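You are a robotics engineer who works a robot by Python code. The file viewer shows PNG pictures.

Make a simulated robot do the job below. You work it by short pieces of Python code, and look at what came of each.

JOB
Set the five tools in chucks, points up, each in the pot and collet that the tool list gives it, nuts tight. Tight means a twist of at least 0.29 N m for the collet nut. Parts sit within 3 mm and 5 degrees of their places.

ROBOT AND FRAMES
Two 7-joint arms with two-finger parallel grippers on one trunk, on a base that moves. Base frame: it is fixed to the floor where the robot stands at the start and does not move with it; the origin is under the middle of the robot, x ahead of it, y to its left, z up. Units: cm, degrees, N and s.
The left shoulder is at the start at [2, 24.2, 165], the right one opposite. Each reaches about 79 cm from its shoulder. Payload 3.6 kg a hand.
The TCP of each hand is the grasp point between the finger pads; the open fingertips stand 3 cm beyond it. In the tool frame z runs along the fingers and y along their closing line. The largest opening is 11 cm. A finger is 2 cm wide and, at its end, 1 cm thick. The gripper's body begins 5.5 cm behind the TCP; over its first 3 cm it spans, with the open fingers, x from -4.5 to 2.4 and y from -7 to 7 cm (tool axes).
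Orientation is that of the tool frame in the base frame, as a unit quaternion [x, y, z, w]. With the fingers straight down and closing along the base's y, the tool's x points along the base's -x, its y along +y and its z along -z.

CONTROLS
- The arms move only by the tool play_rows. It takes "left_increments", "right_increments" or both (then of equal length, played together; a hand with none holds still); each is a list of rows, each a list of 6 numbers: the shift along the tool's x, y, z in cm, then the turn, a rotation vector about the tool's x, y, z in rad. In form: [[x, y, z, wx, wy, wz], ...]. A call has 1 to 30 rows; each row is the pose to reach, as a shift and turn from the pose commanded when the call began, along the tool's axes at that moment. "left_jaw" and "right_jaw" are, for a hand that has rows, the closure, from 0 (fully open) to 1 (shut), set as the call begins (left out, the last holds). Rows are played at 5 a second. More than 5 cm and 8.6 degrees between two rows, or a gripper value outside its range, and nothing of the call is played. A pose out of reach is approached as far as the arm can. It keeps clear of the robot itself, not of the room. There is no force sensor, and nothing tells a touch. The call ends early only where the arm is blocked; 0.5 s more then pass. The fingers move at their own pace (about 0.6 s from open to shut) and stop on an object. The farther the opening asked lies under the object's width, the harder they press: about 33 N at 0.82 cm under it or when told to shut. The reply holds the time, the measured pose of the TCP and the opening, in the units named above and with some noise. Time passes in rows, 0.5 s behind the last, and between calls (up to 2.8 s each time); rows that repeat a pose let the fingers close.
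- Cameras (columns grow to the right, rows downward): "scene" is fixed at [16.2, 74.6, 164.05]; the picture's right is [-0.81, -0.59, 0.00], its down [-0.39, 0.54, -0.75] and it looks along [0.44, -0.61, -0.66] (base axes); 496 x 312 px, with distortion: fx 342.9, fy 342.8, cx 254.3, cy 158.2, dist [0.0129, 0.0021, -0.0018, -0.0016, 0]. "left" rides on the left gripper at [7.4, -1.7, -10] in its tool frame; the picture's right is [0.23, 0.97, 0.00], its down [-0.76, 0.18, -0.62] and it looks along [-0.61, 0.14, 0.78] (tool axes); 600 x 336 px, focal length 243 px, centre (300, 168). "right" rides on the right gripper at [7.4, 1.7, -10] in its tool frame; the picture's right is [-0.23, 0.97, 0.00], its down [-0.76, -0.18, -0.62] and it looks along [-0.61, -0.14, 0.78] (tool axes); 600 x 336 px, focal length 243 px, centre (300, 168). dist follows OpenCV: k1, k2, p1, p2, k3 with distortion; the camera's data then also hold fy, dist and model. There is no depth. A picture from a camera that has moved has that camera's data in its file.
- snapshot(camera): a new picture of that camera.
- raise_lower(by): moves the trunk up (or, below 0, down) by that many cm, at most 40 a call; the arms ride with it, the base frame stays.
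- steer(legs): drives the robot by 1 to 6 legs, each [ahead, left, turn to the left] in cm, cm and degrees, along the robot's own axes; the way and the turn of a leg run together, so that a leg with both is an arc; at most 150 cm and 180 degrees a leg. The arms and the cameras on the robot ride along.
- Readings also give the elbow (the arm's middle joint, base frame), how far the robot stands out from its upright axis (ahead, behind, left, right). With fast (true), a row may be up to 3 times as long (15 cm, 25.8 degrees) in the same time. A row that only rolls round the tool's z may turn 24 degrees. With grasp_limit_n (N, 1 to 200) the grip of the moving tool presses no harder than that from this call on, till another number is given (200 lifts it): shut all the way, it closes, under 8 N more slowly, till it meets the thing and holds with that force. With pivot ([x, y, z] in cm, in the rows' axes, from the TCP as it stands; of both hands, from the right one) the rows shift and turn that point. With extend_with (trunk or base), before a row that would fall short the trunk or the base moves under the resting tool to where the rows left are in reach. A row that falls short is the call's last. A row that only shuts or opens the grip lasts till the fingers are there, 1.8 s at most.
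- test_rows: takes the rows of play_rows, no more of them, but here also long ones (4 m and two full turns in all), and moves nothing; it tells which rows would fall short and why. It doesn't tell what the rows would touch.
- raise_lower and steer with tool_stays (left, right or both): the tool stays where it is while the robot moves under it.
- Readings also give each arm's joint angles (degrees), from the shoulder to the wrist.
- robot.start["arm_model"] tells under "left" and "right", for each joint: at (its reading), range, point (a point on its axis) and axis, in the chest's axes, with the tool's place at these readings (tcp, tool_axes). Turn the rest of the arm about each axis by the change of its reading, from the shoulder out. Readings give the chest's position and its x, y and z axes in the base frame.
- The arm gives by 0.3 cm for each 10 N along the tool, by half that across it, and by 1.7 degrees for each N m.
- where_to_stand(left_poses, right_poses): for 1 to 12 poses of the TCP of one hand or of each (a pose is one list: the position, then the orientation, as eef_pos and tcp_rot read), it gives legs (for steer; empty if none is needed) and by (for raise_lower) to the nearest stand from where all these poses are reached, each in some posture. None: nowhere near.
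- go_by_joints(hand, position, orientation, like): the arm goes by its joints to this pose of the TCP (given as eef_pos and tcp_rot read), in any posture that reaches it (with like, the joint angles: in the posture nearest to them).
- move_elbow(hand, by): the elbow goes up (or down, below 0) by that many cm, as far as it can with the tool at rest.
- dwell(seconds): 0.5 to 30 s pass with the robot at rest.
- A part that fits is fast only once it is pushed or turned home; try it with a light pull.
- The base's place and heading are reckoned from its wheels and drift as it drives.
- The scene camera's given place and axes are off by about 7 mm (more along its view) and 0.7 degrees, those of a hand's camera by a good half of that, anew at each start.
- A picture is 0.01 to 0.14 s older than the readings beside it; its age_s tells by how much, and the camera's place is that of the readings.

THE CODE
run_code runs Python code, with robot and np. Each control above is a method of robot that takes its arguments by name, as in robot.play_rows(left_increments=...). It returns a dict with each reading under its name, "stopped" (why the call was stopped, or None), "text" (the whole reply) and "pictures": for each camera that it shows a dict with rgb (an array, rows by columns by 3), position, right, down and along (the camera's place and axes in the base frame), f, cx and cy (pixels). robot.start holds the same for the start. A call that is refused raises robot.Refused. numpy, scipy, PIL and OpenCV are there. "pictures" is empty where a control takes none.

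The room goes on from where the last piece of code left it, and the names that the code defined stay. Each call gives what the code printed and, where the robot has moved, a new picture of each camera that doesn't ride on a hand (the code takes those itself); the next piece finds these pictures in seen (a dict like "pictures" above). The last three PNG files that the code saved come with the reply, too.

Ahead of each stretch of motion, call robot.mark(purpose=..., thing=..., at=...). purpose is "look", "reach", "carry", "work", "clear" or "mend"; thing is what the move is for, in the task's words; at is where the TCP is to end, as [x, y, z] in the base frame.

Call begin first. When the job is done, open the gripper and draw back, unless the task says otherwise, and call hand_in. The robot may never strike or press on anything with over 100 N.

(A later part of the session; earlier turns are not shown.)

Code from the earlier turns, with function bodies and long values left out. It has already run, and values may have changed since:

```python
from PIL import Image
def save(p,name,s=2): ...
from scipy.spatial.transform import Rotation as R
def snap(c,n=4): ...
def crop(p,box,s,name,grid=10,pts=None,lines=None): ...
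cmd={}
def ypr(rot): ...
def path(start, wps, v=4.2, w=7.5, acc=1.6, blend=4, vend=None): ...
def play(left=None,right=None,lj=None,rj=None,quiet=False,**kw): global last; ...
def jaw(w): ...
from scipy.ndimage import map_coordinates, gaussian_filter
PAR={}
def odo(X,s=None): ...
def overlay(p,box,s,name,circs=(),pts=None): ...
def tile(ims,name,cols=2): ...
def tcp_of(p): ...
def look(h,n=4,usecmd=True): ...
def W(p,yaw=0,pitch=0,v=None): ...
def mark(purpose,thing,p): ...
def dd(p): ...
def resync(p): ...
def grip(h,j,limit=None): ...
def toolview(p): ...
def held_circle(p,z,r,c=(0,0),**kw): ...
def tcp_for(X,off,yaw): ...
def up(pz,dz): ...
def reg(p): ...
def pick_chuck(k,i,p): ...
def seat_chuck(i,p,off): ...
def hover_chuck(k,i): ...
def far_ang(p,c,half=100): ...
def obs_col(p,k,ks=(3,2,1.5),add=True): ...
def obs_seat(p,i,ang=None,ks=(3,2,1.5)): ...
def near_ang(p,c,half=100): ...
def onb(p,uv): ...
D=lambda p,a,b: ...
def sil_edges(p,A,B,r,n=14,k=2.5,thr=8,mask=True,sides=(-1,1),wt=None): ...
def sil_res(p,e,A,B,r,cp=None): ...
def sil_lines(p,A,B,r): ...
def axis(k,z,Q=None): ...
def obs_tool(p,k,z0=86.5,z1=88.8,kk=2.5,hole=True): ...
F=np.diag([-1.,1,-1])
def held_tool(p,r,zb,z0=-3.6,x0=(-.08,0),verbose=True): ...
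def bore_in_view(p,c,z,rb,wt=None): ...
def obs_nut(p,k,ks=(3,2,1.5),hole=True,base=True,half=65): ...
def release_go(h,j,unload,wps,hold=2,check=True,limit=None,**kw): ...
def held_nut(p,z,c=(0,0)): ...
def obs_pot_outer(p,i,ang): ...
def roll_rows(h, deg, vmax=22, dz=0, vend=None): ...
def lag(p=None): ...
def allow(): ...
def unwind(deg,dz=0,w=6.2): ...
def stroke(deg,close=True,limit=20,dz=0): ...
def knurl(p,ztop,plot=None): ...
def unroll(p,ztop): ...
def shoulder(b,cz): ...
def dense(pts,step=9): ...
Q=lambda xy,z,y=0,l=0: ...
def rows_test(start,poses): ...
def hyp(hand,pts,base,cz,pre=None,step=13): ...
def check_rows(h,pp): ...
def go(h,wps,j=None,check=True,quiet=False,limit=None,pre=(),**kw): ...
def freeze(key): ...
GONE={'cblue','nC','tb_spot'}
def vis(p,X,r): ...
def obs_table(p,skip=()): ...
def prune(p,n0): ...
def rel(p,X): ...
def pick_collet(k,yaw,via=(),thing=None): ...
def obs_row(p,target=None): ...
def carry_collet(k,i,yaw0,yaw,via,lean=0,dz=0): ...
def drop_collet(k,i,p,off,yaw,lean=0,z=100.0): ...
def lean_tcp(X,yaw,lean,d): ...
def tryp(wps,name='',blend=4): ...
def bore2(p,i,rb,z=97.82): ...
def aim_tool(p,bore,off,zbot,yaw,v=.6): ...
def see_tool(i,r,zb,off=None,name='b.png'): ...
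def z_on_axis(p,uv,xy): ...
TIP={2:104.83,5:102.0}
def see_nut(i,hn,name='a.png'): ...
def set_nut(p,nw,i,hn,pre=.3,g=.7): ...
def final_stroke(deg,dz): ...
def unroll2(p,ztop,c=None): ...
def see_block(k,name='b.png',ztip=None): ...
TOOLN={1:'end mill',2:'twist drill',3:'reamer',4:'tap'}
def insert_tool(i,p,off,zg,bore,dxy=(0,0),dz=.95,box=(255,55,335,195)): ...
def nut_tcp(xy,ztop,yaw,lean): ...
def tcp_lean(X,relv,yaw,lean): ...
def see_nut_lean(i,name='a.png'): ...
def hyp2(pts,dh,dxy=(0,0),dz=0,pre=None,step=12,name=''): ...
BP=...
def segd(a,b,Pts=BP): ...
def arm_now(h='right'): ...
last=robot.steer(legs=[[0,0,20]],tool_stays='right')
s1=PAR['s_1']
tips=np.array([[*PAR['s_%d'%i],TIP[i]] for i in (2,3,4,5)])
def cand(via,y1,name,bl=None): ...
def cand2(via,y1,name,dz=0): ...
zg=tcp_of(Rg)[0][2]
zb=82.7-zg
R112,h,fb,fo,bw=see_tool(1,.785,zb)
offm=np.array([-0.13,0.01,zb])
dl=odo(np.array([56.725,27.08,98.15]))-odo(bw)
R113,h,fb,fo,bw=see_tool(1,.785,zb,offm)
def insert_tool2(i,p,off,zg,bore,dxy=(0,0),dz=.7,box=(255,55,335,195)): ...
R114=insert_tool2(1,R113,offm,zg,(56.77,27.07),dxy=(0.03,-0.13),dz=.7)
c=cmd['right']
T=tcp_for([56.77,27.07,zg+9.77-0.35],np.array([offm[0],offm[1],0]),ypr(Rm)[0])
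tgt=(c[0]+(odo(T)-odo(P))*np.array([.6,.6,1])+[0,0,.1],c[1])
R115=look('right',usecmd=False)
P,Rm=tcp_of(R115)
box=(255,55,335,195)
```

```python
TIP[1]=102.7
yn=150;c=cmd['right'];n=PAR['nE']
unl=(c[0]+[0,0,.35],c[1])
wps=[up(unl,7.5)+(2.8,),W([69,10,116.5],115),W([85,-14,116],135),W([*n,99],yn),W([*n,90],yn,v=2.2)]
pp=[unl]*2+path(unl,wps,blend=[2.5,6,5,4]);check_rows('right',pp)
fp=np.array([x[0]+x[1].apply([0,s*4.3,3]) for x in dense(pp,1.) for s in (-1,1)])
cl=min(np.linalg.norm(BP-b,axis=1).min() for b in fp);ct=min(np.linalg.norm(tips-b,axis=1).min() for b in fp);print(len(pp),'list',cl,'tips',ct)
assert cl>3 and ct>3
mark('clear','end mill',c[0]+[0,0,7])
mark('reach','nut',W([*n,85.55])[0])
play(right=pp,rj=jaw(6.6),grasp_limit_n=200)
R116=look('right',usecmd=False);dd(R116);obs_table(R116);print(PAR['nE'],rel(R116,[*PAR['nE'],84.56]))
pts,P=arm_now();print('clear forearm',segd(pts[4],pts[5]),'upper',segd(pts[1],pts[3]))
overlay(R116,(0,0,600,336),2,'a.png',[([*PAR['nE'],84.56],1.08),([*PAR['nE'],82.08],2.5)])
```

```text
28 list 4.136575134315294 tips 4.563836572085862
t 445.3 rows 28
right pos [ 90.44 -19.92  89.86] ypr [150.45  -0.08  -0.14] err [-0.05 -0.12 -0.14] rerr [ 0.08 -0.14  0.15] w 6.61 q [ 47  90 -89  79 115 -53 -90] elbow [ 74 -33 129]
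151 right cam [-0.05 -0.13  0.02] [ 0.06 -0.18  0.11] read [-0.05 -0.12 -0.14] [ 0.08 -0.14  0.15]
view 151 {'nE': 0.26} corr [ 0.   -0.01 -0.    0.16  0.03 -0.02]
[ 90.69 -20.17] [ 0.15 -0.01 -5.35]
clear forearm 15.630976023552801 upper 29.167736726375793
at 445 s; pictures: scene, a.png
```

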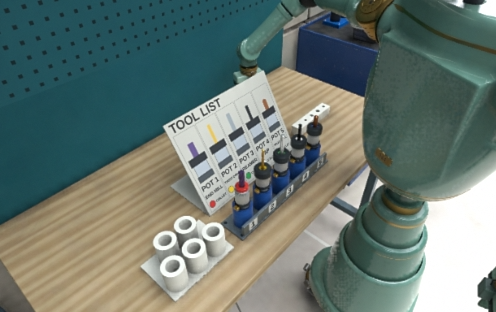

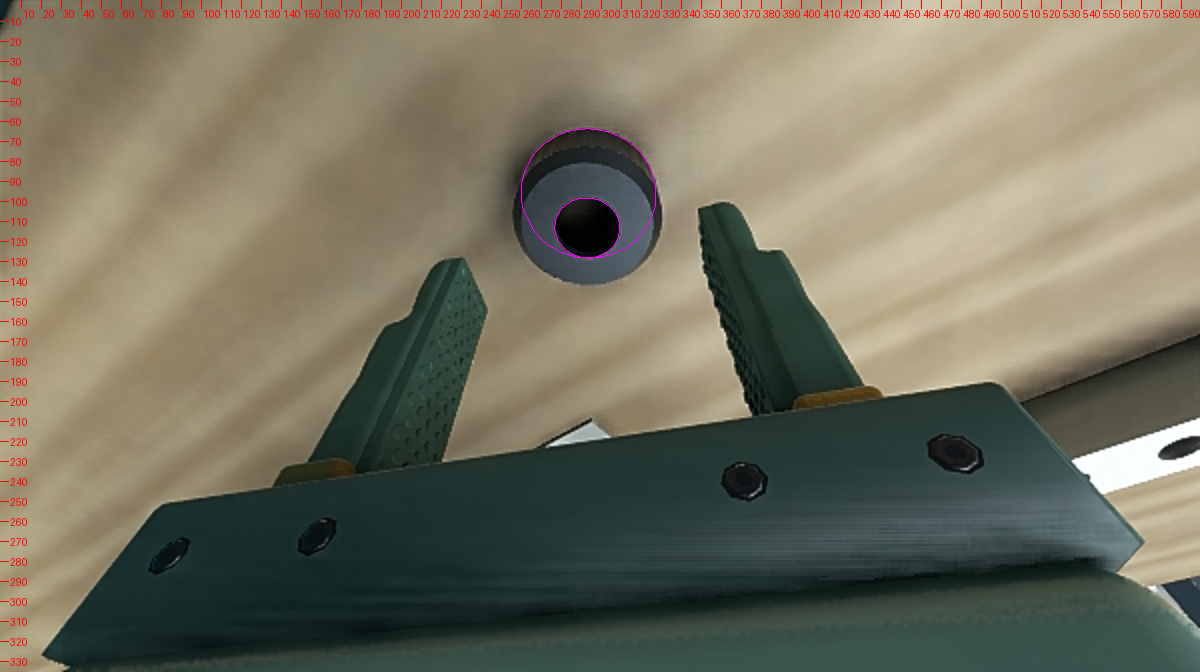

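```python
c=cmd['right'];P,_=tcp_of(R116);n=PAR['nE']
go('right',[(c[0]+odo(np.r_[n,85.55])-odo(P),c[1],1.5)])
R117=look('right',usecmd=False);dd(R117);obs_table(R117);r_=rel(R117,[*PAR['nE'],84.56]);print(r_)
assert abs(r_[1])<.3 and abs(r_[0])<.3
grip('right',jaw(4.1),limit=7.5);GONE.add('nE');print(last['right_width'])
R118=look('right',usecmd=False);f=held_nut(R118,r_[2]);hn=-r_[2]
crop(R118,(200,60,400,230),5,'a.png',pts=f[2])
c=cmd['right']
for y2 in (290,300,310):
    wps=[up(c,8)+(2.5,),W([88,-17,112],yn+30),W([81,-7,118],yn+60),W([68,12,116],yn+115),W([*s1,110.5],y2),W([*s1,99.5],y2,v=1.5)]
    tryp(wps,y2,blend=[3,5,6,6,2])
pp=path(c,wps,blend=[3,5,6,6,2]);fp=np.array([x[0]+x[1].apply([a,b,3.45]) for x in dense(pp,1.) for a,b in ((0,3.5),(0,-3.5),(2.5,0),(-2.5,0))])
print('list',min(np.linalg.norm(BP-b,axis=1).min() for b in fp),'tips',min(np.linalg.norm(tips-b,axis=1).min() for b in fp))
```

```text
t 446.7 rows 4
right pos [ 90.46 -19.97  85.51] ypr [150.45  -0.19  -0.17] err [ 0.08 -0.26 -0.13] rerr [ 0.05 -0.25  0.15] w 6.61 q [ 43  84 -91  72 116 -47 -94] elbow [ 74 -31 126]
152 right cam [-0.16 -0.17 -0.08] [-0.05 -0.17  0.14] read [ 0.08 -0.26 -0.13] [ 0.05 -0.25  0.15]
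view 152 {'nE': 0.24} corr [ 0.    0.    0.    0.01  0.06 -0.02]
[-0.09 -0.12 -0.96]
t 449.0 rows 1
right pos [ 90.39 -19.84  85.58] ypr [150.34  -0.19  -0.17] err [ 0.01 -0.13 -0.06] rerr [ 0.05 -0.25  0.04] w 5.07 q [ 43  84 -90  72 116 -48 -94] elbow [ 74 -31 126]
5.07
held nut [-0.14  0.01 -0.96] 1.082 45 0.15
290 ok 33
300 ok 33
310 ok 35
list 4.8210552341892425 tips 4.705025733590176
at 449 s; pictures: scene, a.png
```

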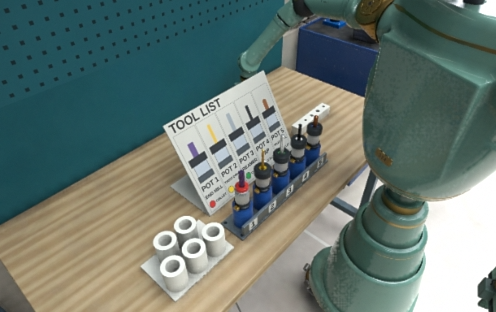

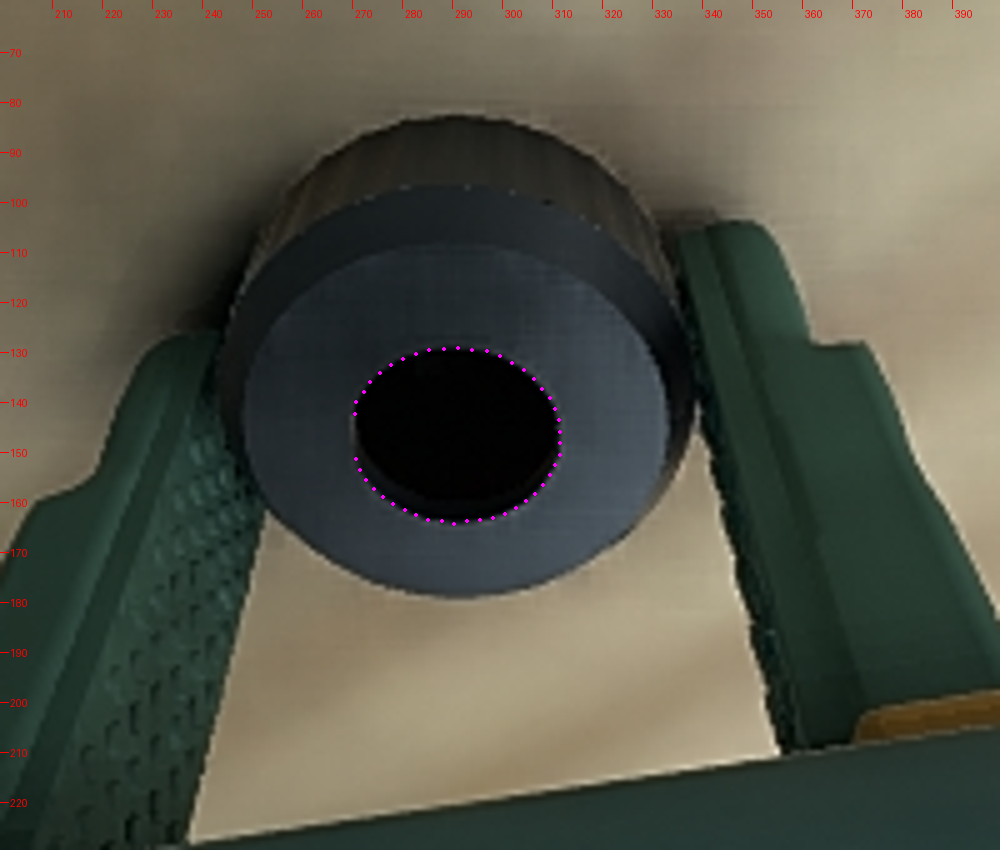

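```python
y2=300;offn=np.array([f[0][0],f[0][1],0])
T=tcp_for([*s1,98.89+hn],offn,y2)
mark('carry','nut',W(T)[0])
wps=[up(c,8)+(2.5,),W([88,-17,112],yn+30),W([81,-7,118],yn+60),W([68,12,116],yn+118),W([T[0],T[1],110.5],y2),W([T[0],T[1],105.2],y2,v=1.5)]
go('right',wps,blend=[3,5,6,6,2],j=jaw(4.1),limit=25)
R119,f,nw=see_nut(1,hn);save(R119,'b.png')
```

```text
t 456.1 rows 30
right pos [ 56.35  27.11 105.18] ypr [-60.    -0.16   0.04] err [-0.02 -0.03 -0.02] rerr [ 0.16  0.04 -0.31] w 5.03 q [  65   18  -58   83  109 -135 -136] elbow [ 65   0 118]
154 right cam [-0.04 -0.03  0.13] [ 0.31 -0.1  -0.37] read [-0.02 -0.03 -0.02] [ 0.16  0.04 -0.31]
view 154 {'dred': 0.89} corr [ 0.04 -0.    0.02  0.02  0.17 -0.02]
held nut [-0.14  0.01 -0.96] 1.087 41 0.16
tcp [ 56.82  27.1  105.24] nut [ 56.76  27.23 104.28] seat [56.77 27.08] d [-0.01  0.15] tilt [0.03 0.28] ["right joints allow a turn about the tool's z of: [350.0, -40.0]"]
at 456 s; pictures: scene, a.png, b.png
```

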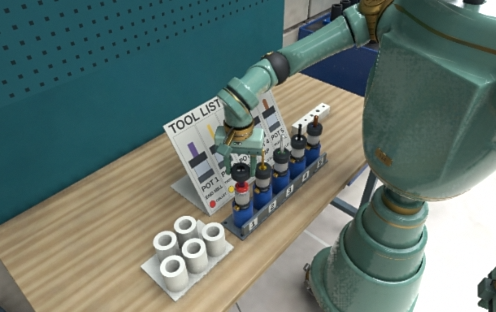

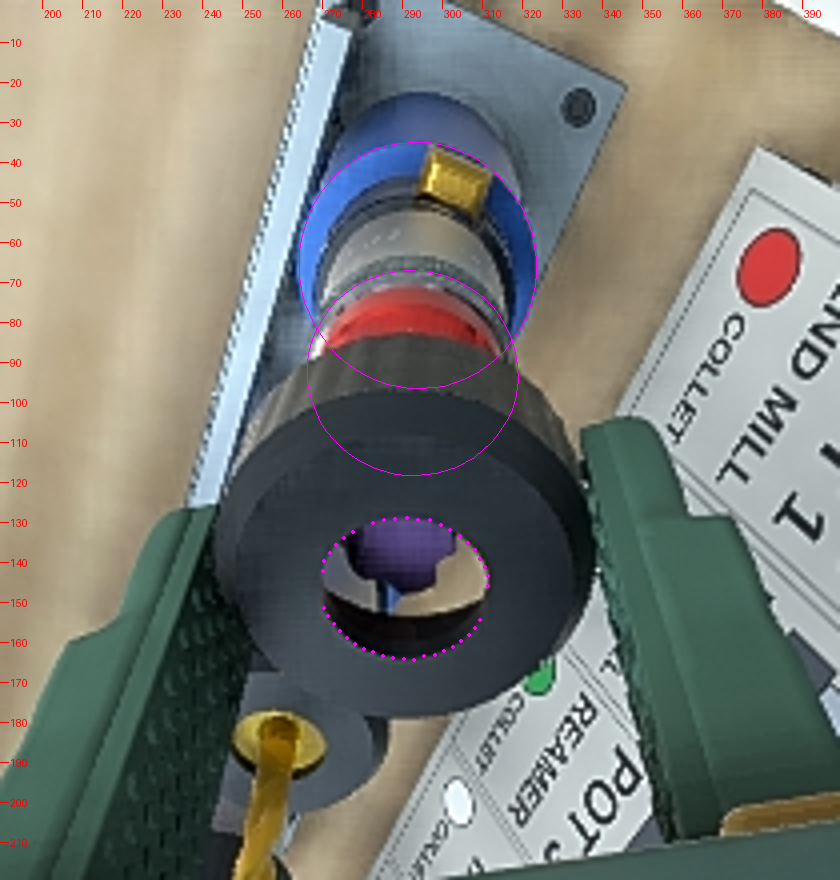

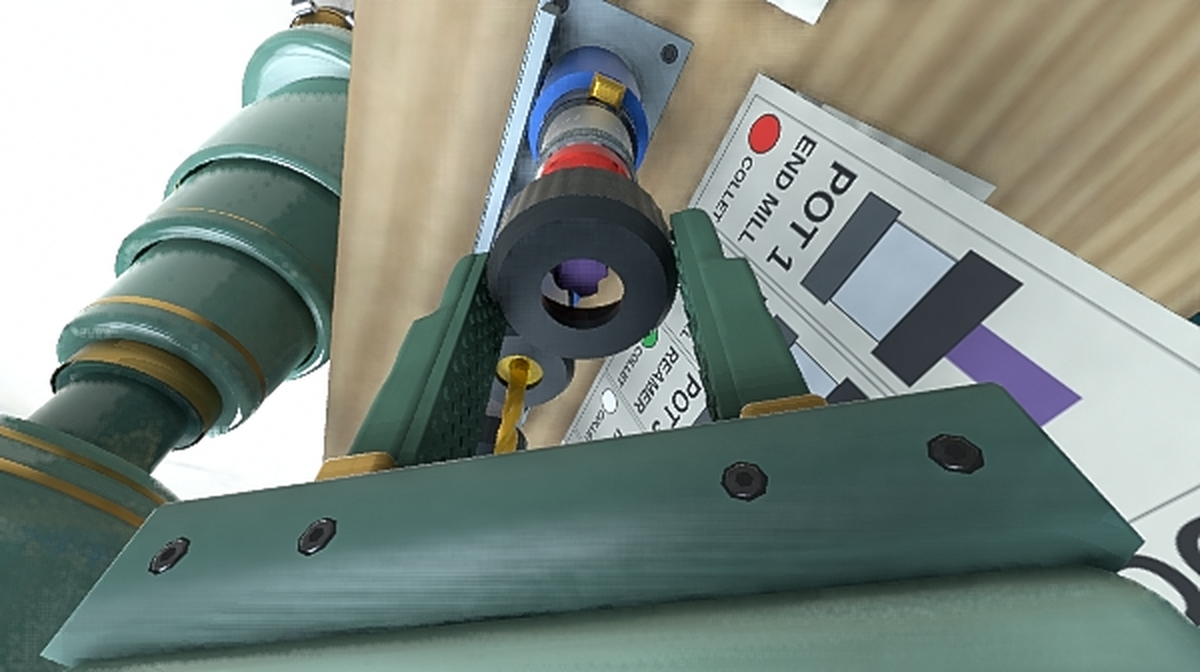

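```python
ims=[overlay(R119,(260,110,320,170),10,None,[([*s1,102.7],.785)])]
c=cmd['right'];d=odo(np.r_[s1,100.75])-odo(nw);print(d)
go('right',[(c[0]+d*[1,1,0]+[0,0,-.6],c[1],.8),(c[0]+d,c[1],1.1)],blend=.3,check=False)
R120,f,nw=see_nut(1,hn)
ims.append(overlay(R120,(260,135,320,195),10,None,[([*s1,102.7],.785)]));tile(ims,'b.png')
```

```text
[ 0.01 -0.15 -3.53]
t 457.4 rows 4
right pos [ 56.45  27.04 101.64] ypr [-60.    -0.16   0.04] err [ 0.07  0.05 -0.03] rerr [ 0.16  0.04 -0.31] w 5.03 q [  60   18  -57   82  102 -130 -142] elbow [ 64   0 115]
155 right cam [ 0.02 -0.11 -0.02] [ 0.26 -0.03 -0.24] read [ 0.07  0.05 -0.03] [ 0.16  0.04 -0.31]
view 155 {'dred': 0.32, 'dgrn': 0.16} corr [ 0.01 -0.01  0.01  0.03  0.08 -0.  ]
held nut [-0.14  0.02 -0.96] 1.075 38 0.46
tcp [ 56.91  26.85 101.64] nut [ 56.85  26.99 100.68] seat [56.77 27.08] d [ 0.08 -0.09] tilt [-0.    0.22] ["right joints allow a turn about the tool's z of: [320.0, -30.0]"]
at 457 s; pictures: scene, a.png, b.png
```

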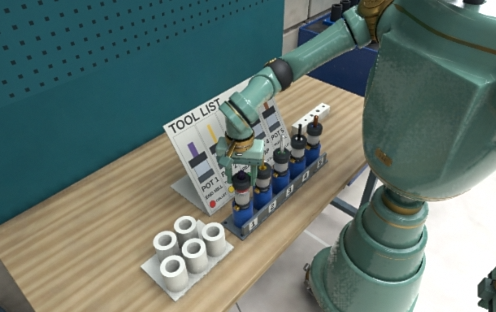

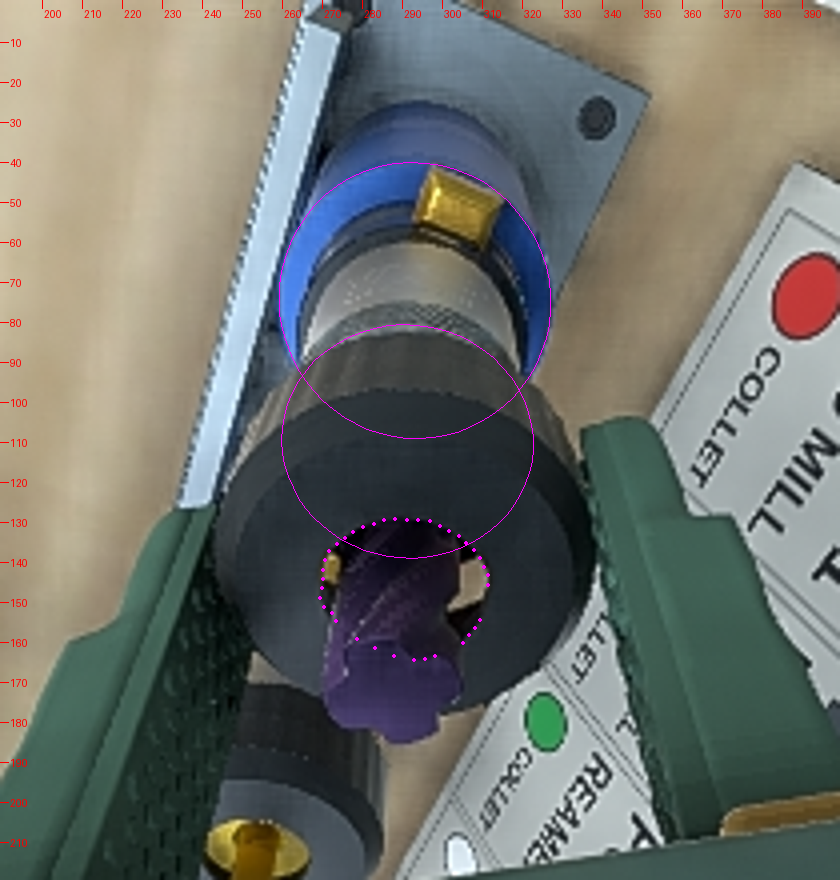

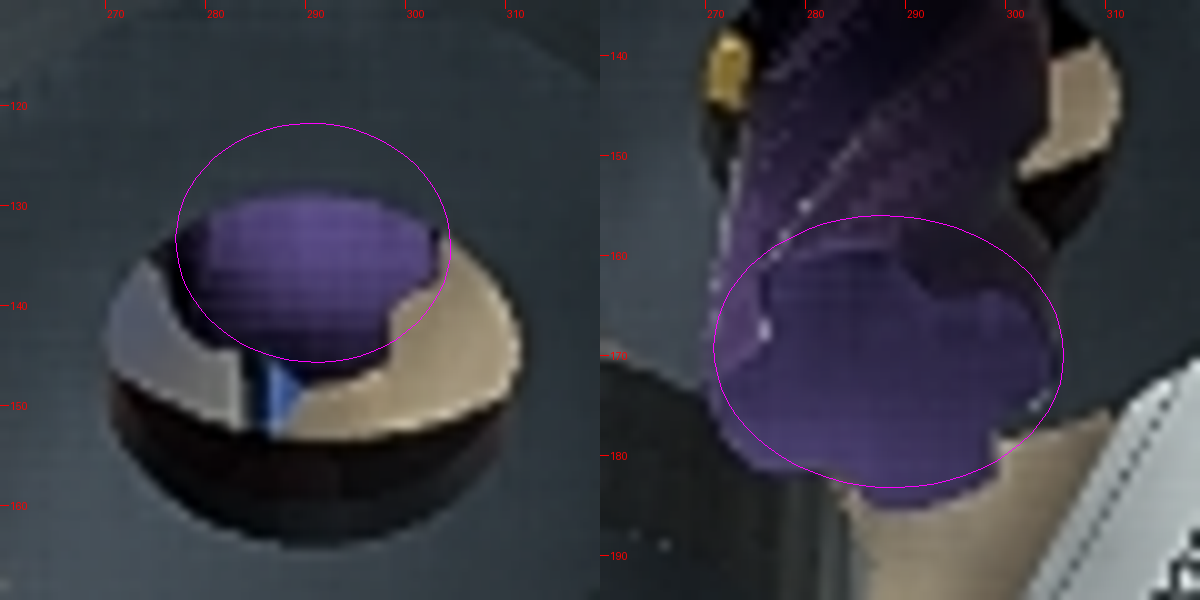

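```python
set_nut(R120,nw,1,hn,pre=.22,g=.6)
R121,f,nw=see_nut(1,hn,'a.png');print(cmd['right'][0])
```

```text
t 458.5 rows 4
right pos [56.47 27.1  99.74] ypr [-59.84  -0.31   0.08] err [0.14 0.05 0.08] rerr [ 0.31  0.08 -0.15] w 5.04 q [  58   17  -56   80   98 -128 -145] elbow [ 64  -1 114]
156 right cam [0.04 0.01 0.2 ] [ 0.39  0.21 -0.25] read [0.14 0.05 0.08] [ 0.31  0.08 -0.15]
view 156 {'dred': 0.31, 'dgrn': 0.5} corr [-0.01 -0.    0.01  0.    0.    0.02]
held nut [-0.13  0.01 -0.96] 1.092 35 0.2
tcp [56.87 26.9  99.82] nut [56.81 27.02 98.86] seat [56.77 27.08] d [ 0.05 -0.06] tilt [-0.14  0.34] ["right joints allow a turn about the tool's z of: [320.0, -20.0]"]
[56.33 27.05 99.66]
at 458 s; pictures: scene, a.png
```

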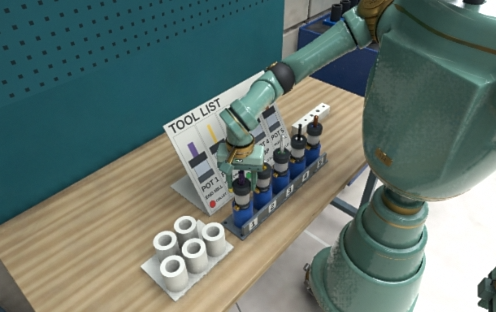

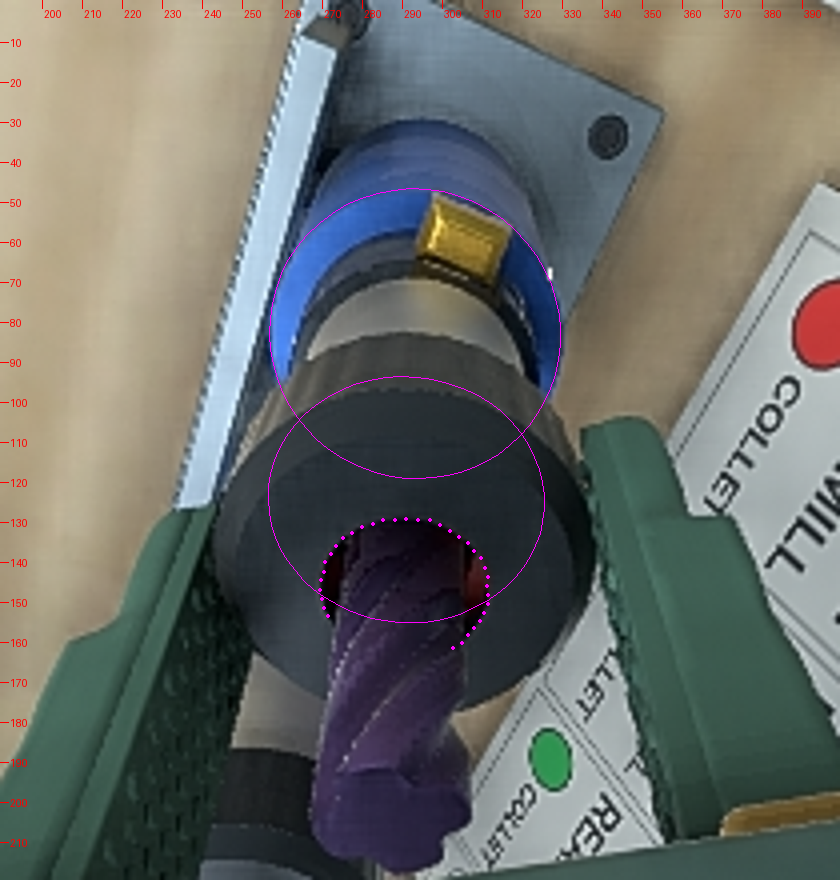

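```python
c=cmd['right'];ov=F@np.array([-0.135,0.0,0]);Cn=c[0]+c[1].apply(ov)
rr=roll_rows('right',305,dz=-.12)
rr=[(np.r_[(Cn-r.apply(ov))[:2],p[2]],r) for p,r in rr]
check_rows('right',rr)
mark('work','nut',Cn)
play(right=rr,grasp_limit_n=25)
R122=look('right',usecmd=False);dd(R122);print('lag',lag(R122),allow(),tcp_of(R122)[0])
crop(R122,(190,0,400,220),4,'a.png')
```

```text
t 462.0 rows 16
right pos [56.55 27.12 99.65] ypr [-5.04  0.12 -0.11] err [ 0.15 -0.03  0.11] rerr [-0.12 -0.11 -0.35] w 5.06 q [  71   22  -77   80  104 -109  157] elbow [ 67   0 120]
157 right cam [ 0.04 -0.09  0.19] [-0.06 -0.25 -0.43] read [ 0.15 -0.03  0.11] [-0.12 -0.11 -0.35]
lag -0.39 ["right joints allow a turn about the tool's z of: [20.0, -330.0]"] [56.95 26.91 99.69]
at 462 s; pictures: scene, a.png
```

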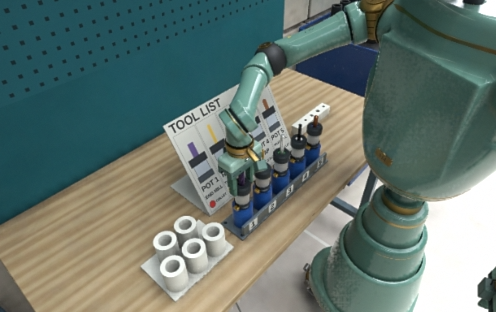

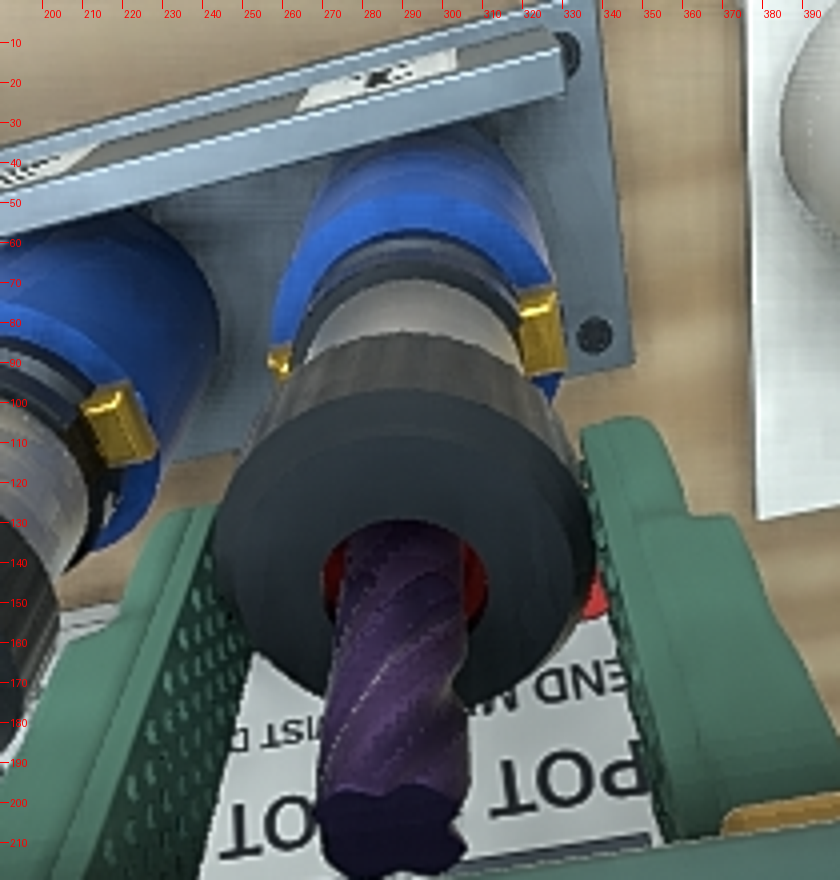

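```python
c=cmd['right'];c1=(np.r_[Cn[:2],c[0][2]+.3],c[1])
pre=[((c[0]+c1[0])/2,c[1]),c1];cmd['right']=c1;pp=pre+roll_rows('right',-310);cmd['right']=c
play(right=pp,rj=jaw(6.2))
stroke(310,limit=20,dz=-.175)
R123=look('right',usecmd=False);print('lag',lag(R123),allow(),tcp_of(R123)[0])
unwind(310,dz=.175)
stroke(310,limit=20,dz=-.175)
R124=look('right',usecmd=False);print('lag',lag(R124),allow(),tcp_of(R124)[0])
unwind(310,dz=.15)
Ra=look('right',usecmd=False);print('lag open',lag(Ra))
final_stroke(282,-.13)
R125=look('right',usecmd=False);dd(R125);print('lag',lag(R125),allow(),tcp_of(R125)[0])
tile([crop(x,(220,50,365,220),4,None) for x in (R123,R124,Ra,R125)],'a.png')
tile([unroll2(R122,-.96),unroll2(R123,-1.15),unroll2(R124,-1.3),unroll2(Ra,-1.45),unroll2(R125,-1.45)],'b.png',1)
```

```text
t 466.0 rows 18
right pos [56.34 27.17 99.67] ypr [-54.67  -0.16   0.31] err [ 0.08  0.   -0.17] rerr [ 0.31 -0.16  0.03] w 6.26 q [  57   16  -55   80   97 -129 -150] elbow [ 63   0 114]
t 470.7 rows 19
right pos [56.27 27.19 99.6 ] ypr [-4.93 -0.01  0.23] err [ 0.01  0.02 -0.06] rerr [ 0.23 -0.01 -0.24] w 4.98 q [  70   22  -76   80  103 -110  157] elbow [ 66   0 120]
lag -0.29 ["right joints allow a turn about the tool's z of: [20.0, -330.0]"] [56.7  26.94 99.69]
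t 475.0 rows 18
right pos [56.36 27.13 99.82] ypr [-54.51   0.15  -0.05] err [ 0.1  -0.04 -0.02] rerr [-0.15 -0.05  0.18] w 6.18 q [  58   16  -56   80   98 -129 -150] elbow [ 64   0 114]
t 479.6 rows 19
right pos [56.35 27.18 99.75] ypr [-4.93  0.   -0.11] err [0.09 0.01 0.09] rerr [-0.11  0.   -0.24] w 5.01 q [  70   22  -76   80  103 -110  157] elbow [ 66   0 120]
lag -0.27 ["right joints allow a turn about the tool's z of: [20.0, -330.0]"] [56.81 26.92 99.84]
t 483.8 rows 18
right pos [56.36 27.24 99.94] ypr [-54.67  -0.05   0.1 ] err [0.1  0.07 0.13] rerr [ 0.1  -0.05  0.03] w 6.24 q [  57   16  -55   80   97 -129 -150] elbow [ 63   0 114]
lag open 0.06
t 488.1 rows 18
right pos [56.29 27.14 99.65] ypr [23.43  0.22 -0.05] err [ 0.03 -0.03 -0.03] rerr [ 0.05 -0.22  0.12] w 5.01 q [  68   21  -73   80  102 -113  129] elbow [ 66   0 119]
161 right cam [-0.04 -0.1   0.16] [-0.09 -0.14  0.04] read [ 0.03 -0.03 -0.03] [ 0.05 -0.22  0.12]
lag 0.08 ["right joints allow a turn about the tool's z of: [40.0, -300.0]"] [56.71 26.92 99.75]
centre [-0.12  0.01 -0.96] phase deg 3.26 amp 0.81
centre [ 0.02  0.01 -1.15] phase deg 4.5 amp 0.86
centre [ 0.01  0.02 -1.3 ] phase deg 5.66 amp 0.85
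centre [ 0.07  0.01 -1.45] phase deg -3.59 amp 1.05
centre [ 0.16 -0.02 -1.45] phase deg 2.53 amp 0.58
at 488 s; pictures: scene, a.png, b.png
```

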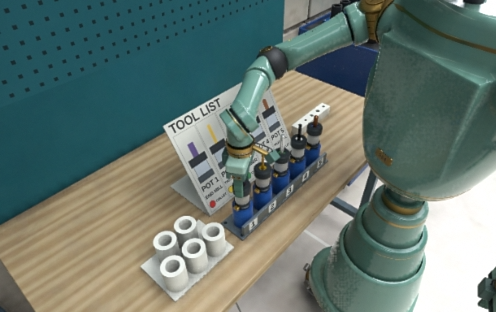

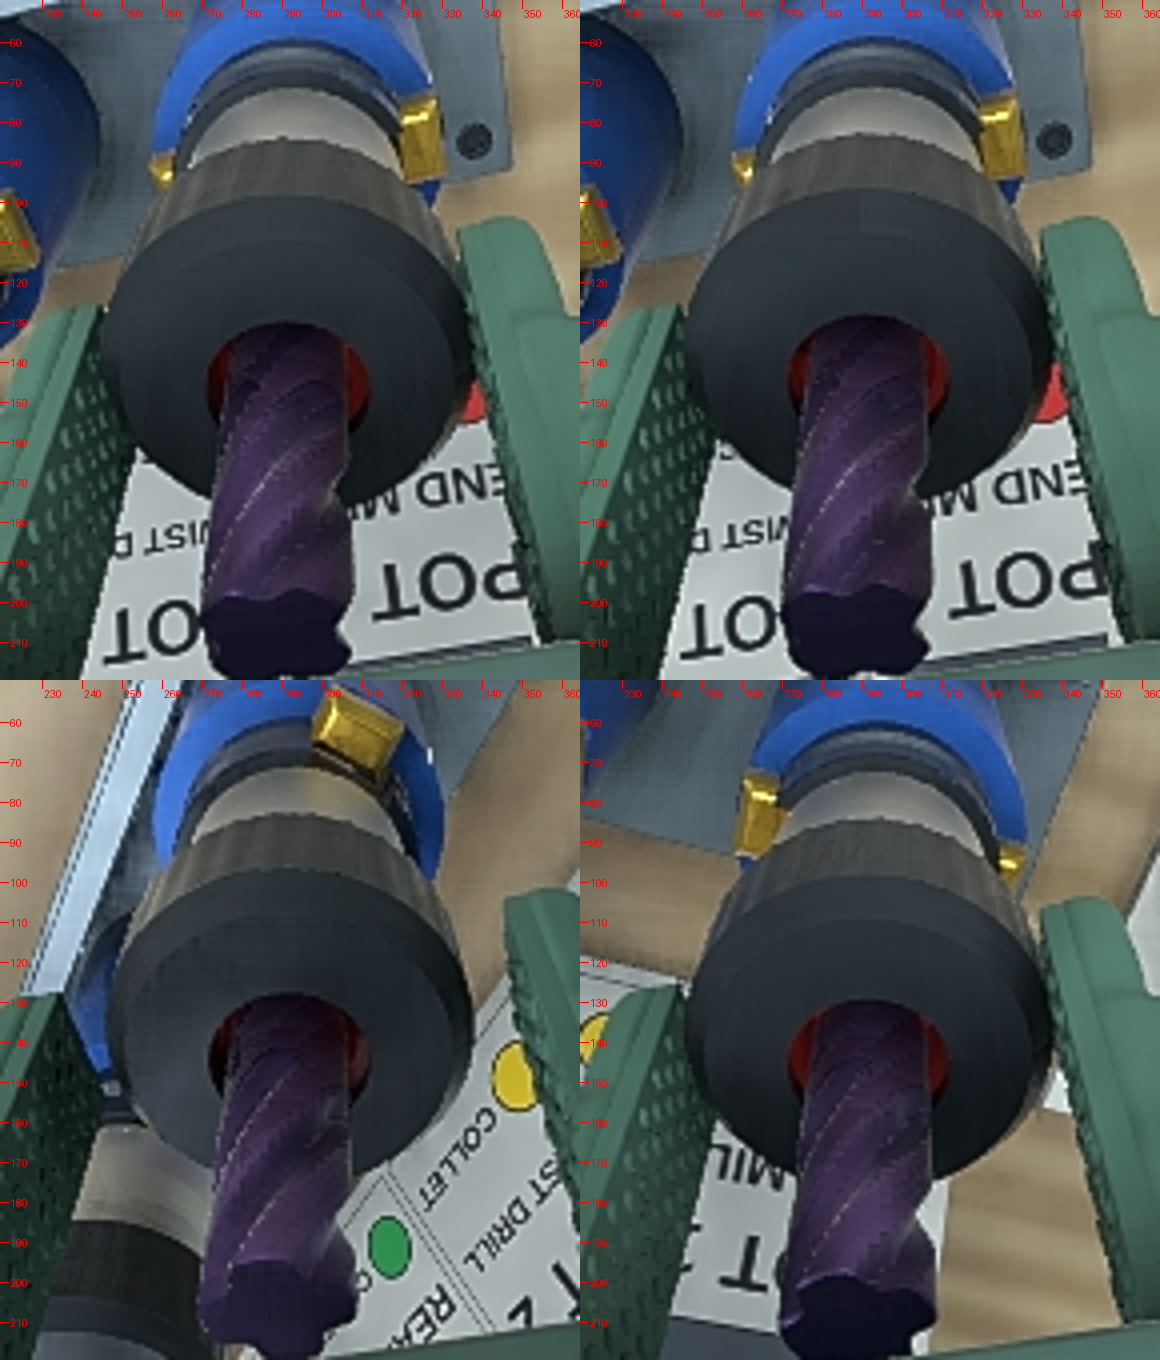

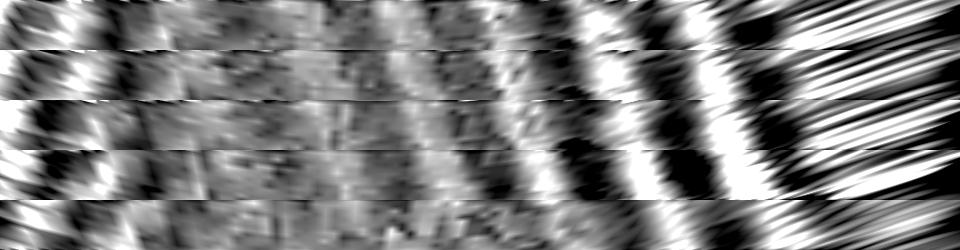

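```python
play(right=roll_rows('right',17,vmax=8))
R126=look('right',usecmd=False);dd(R126);print('lag',lag(R126),allow(),tcp_of(R126)[0])
tile([unroll2(Ra,-1.45),unroll2(R125,-1.45),unroll2(R126,-1.45)],'a.png',1)
```

```text
t 489.2 rows 4
right pos [56.3  27.15 99.68] ypr [ 6.88  0.23 -0.01] err [ 0.04 -0.02 -0.  ] rerr [ 0.01 -0.23  0.57] w 5.07 q [  69   21  -75   80  103 -112  145] elbow [ 66   0 119]
162 right cam [-0.08 -0.02  0.15] [-0.02 -0.21  0.63] read [ 0.04 -0.02 -0.  ] [ 0.01 -0.23  0.57]
lag 0.6 ["right joints allow a turn about the tool's z of: [30.0, -320.0]"] [56.69 26.96 99.76]
centre [ 0.07  0.01 -1.45] phase deg -3.59 amp 1.05
centre [ 0.16 -0.02 -1.45] phase deg 2.53 amp 0.58
centre [ 0.11  0.   -1.45] phase deg 4.88 amp 0.73
at 489 s; pictures: scene, a.png
```

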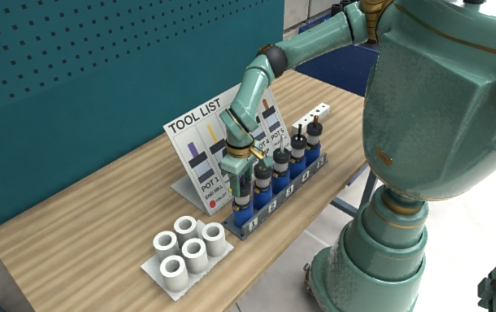

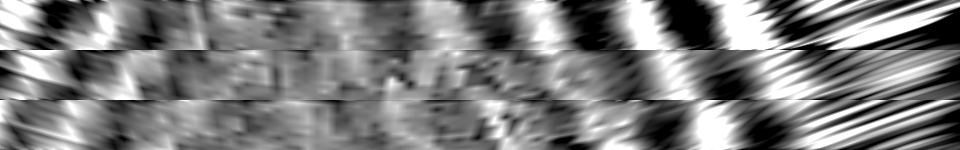

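```python
c=cmd['right']
wps=[(c[0]+[0,0,11],c[1]*R.from_euler('z',-10,degrees=True),3.2),W([57,18,120],20)]
pp=[c]+path(c,wps,blend=3);check_rows('right',pp)
mark('clear','nut',wps[-1][0])
play(right=pp,rj=jaw(6.4),grasp_limit_n=200)
R127=look('right',usecmd=False);dd(R127);obs_row(R127)
save(R127,'a.png')
RR={1:.785,2:.39,3:.6,4:.475,5:.6}
L=[]
for i in range(1,6): L+=[([*PAR['s_%d'%i],98.22],1.08),([*PAR['s_%d'%i],95.74],2.5),([*PAR['s_%d'%i],TIP[i]],RR[i])]
overlay(R127,(40,0,420,170),4,'b.png',L)
p=snap('scene',8);crop(p,(140,60,350,305),5,'c.png',grid=0)
```

```text
t 491.9 rows 10
right pos [ 56.66  18.11 119.98] ypr [20.15  0.11 -0.02] err [ 0.06 -0.07 -0.02] rerr [ 0.02 -0.11 -0.16] w 6.45 q [  96   38  -79  107  141 -126  156] elbow [ 73  -5 133]
163 right cam [-0.11 -0.18  0.1 ] [ 0.06 -0.02 -0.19] read [ 0.06 -0.07 -0.02] [ 0.02 -0.11 -0.16]
view 163 {'dyel': 0.25, 'dgrn': 0.2, 'dblu': 0.33} corr [ 0.05 -0.01  0.01  0.03  0.09 -0.01]
at 492 s; pictures: scene, a.png, b.png, c.png
```

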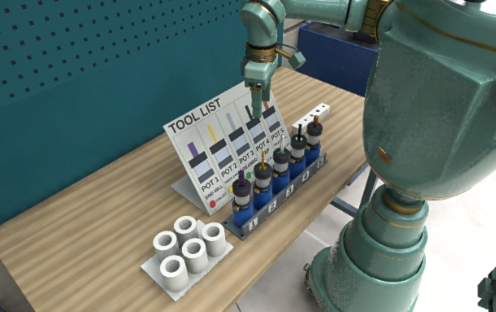

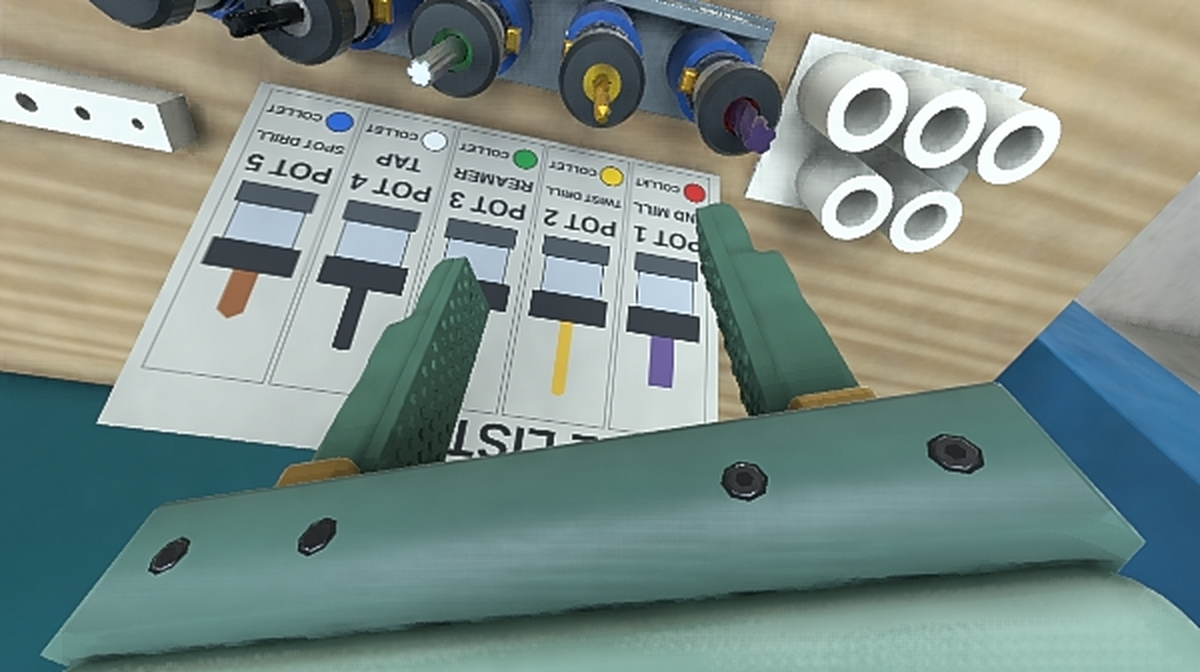

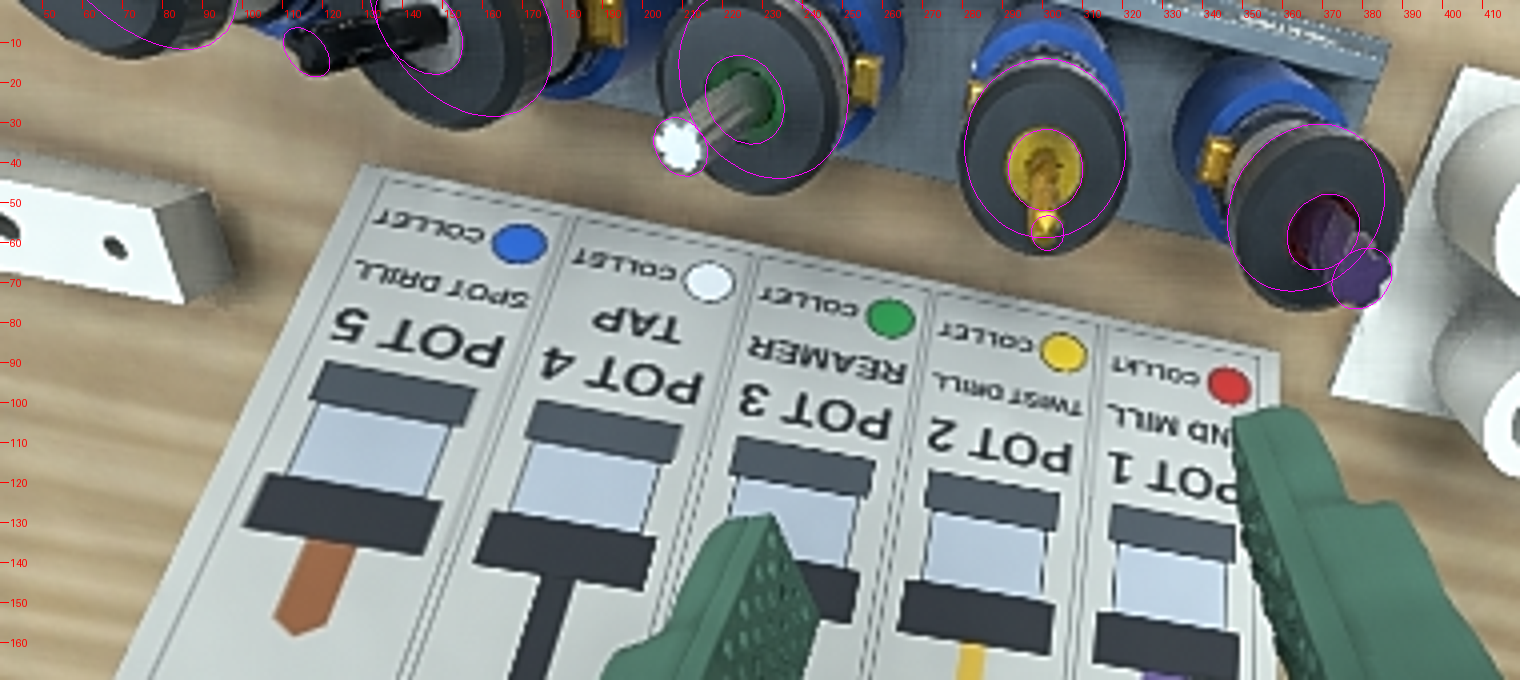

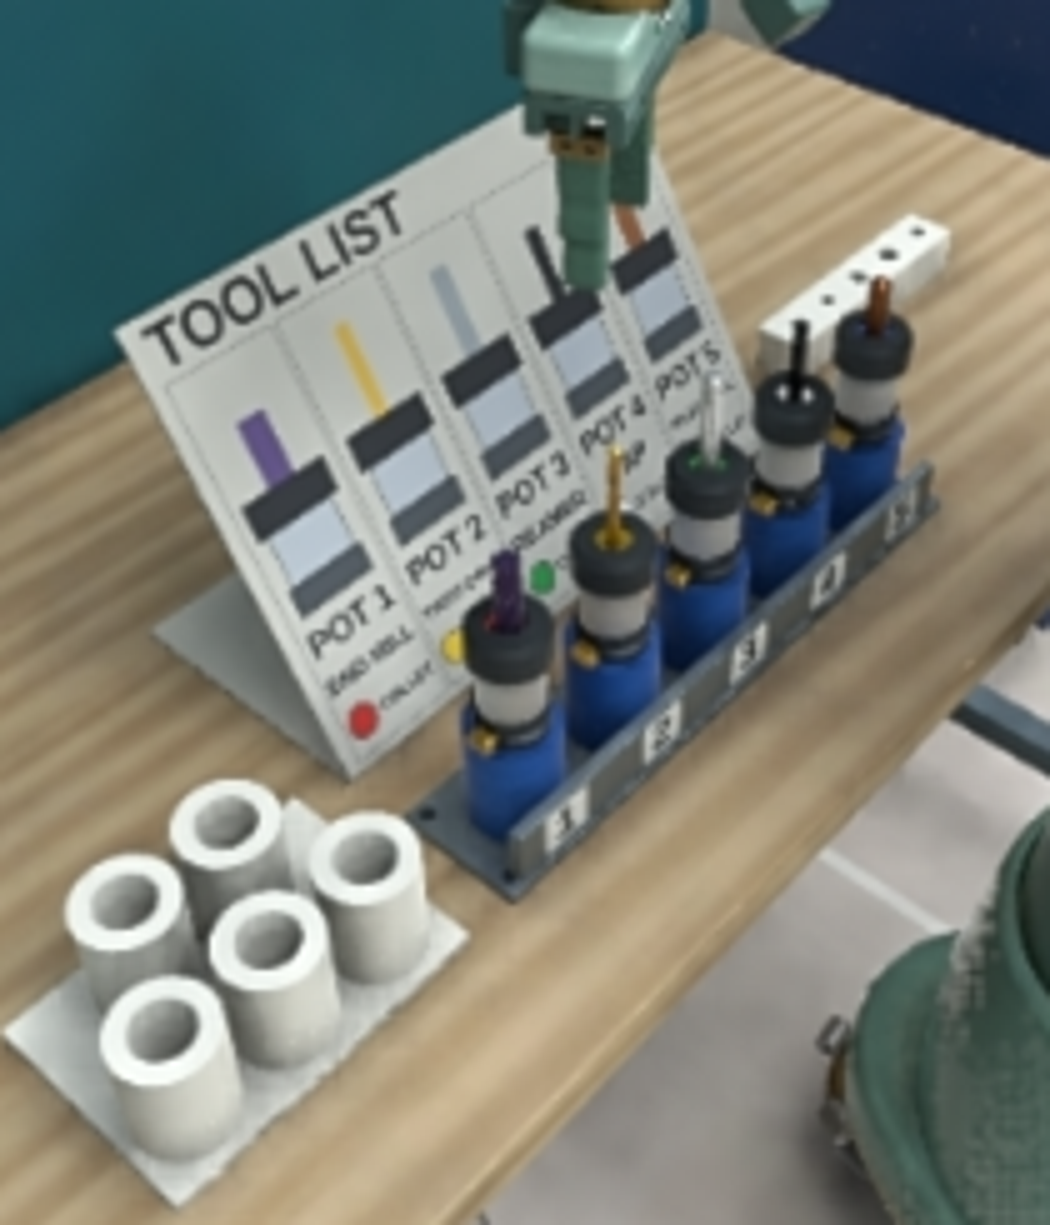

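```python
p0=robot.start['pictures']['scene'];p1=snap('scene',6)
tile([crop(p0,(100,0,420,312),2,None,grid=0),crop(p1,(100,0,420,312),2,None,grid=0)],'a.png')
d=np.abs(gaussian_filter(p0['rgb'].astype(float),(1,1,0))-gaussian_filter(p1['rgb'].astype(float),(1,1,0))).max(2)
Image.fromarray(np.clip(d*3,0,255).astype(np.uint8)).resize((992,624)).save('b.png')
print(last['right_width'],last['left_width'],last['right_eef_pos'],last['left_eef_pos'])
```

```text
6.45 5.37 [56.66, 18.11, 119.98] [-4.98, 17.38, 87.34]
at 492 s; pictures: a.png, b.png
```

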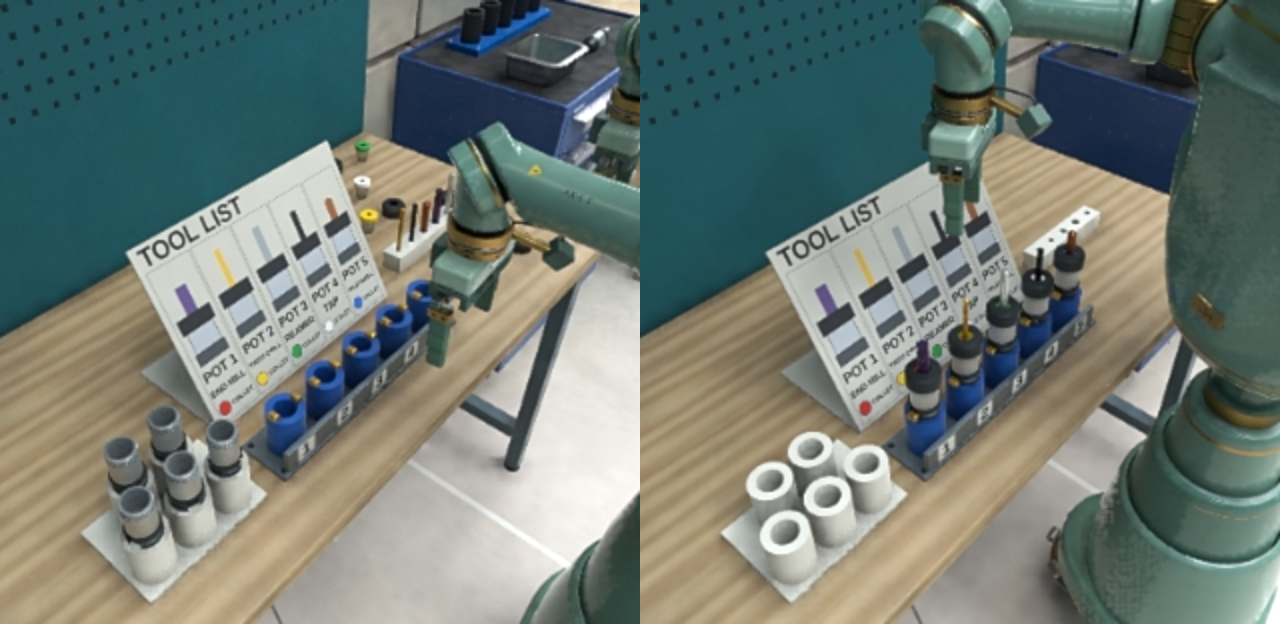

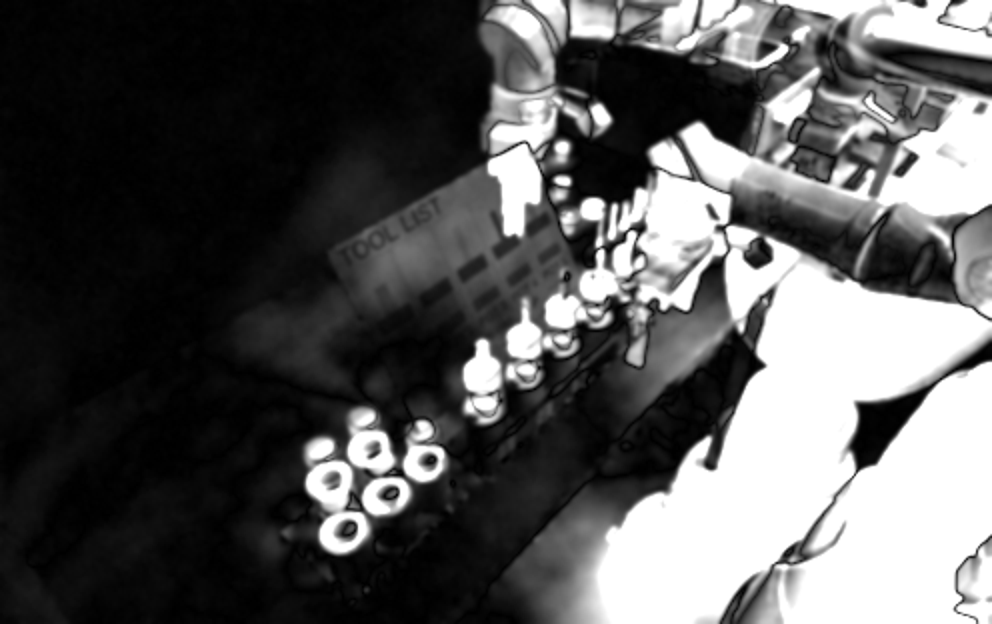

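Request:
hand_in()

```text
Handed in.
```

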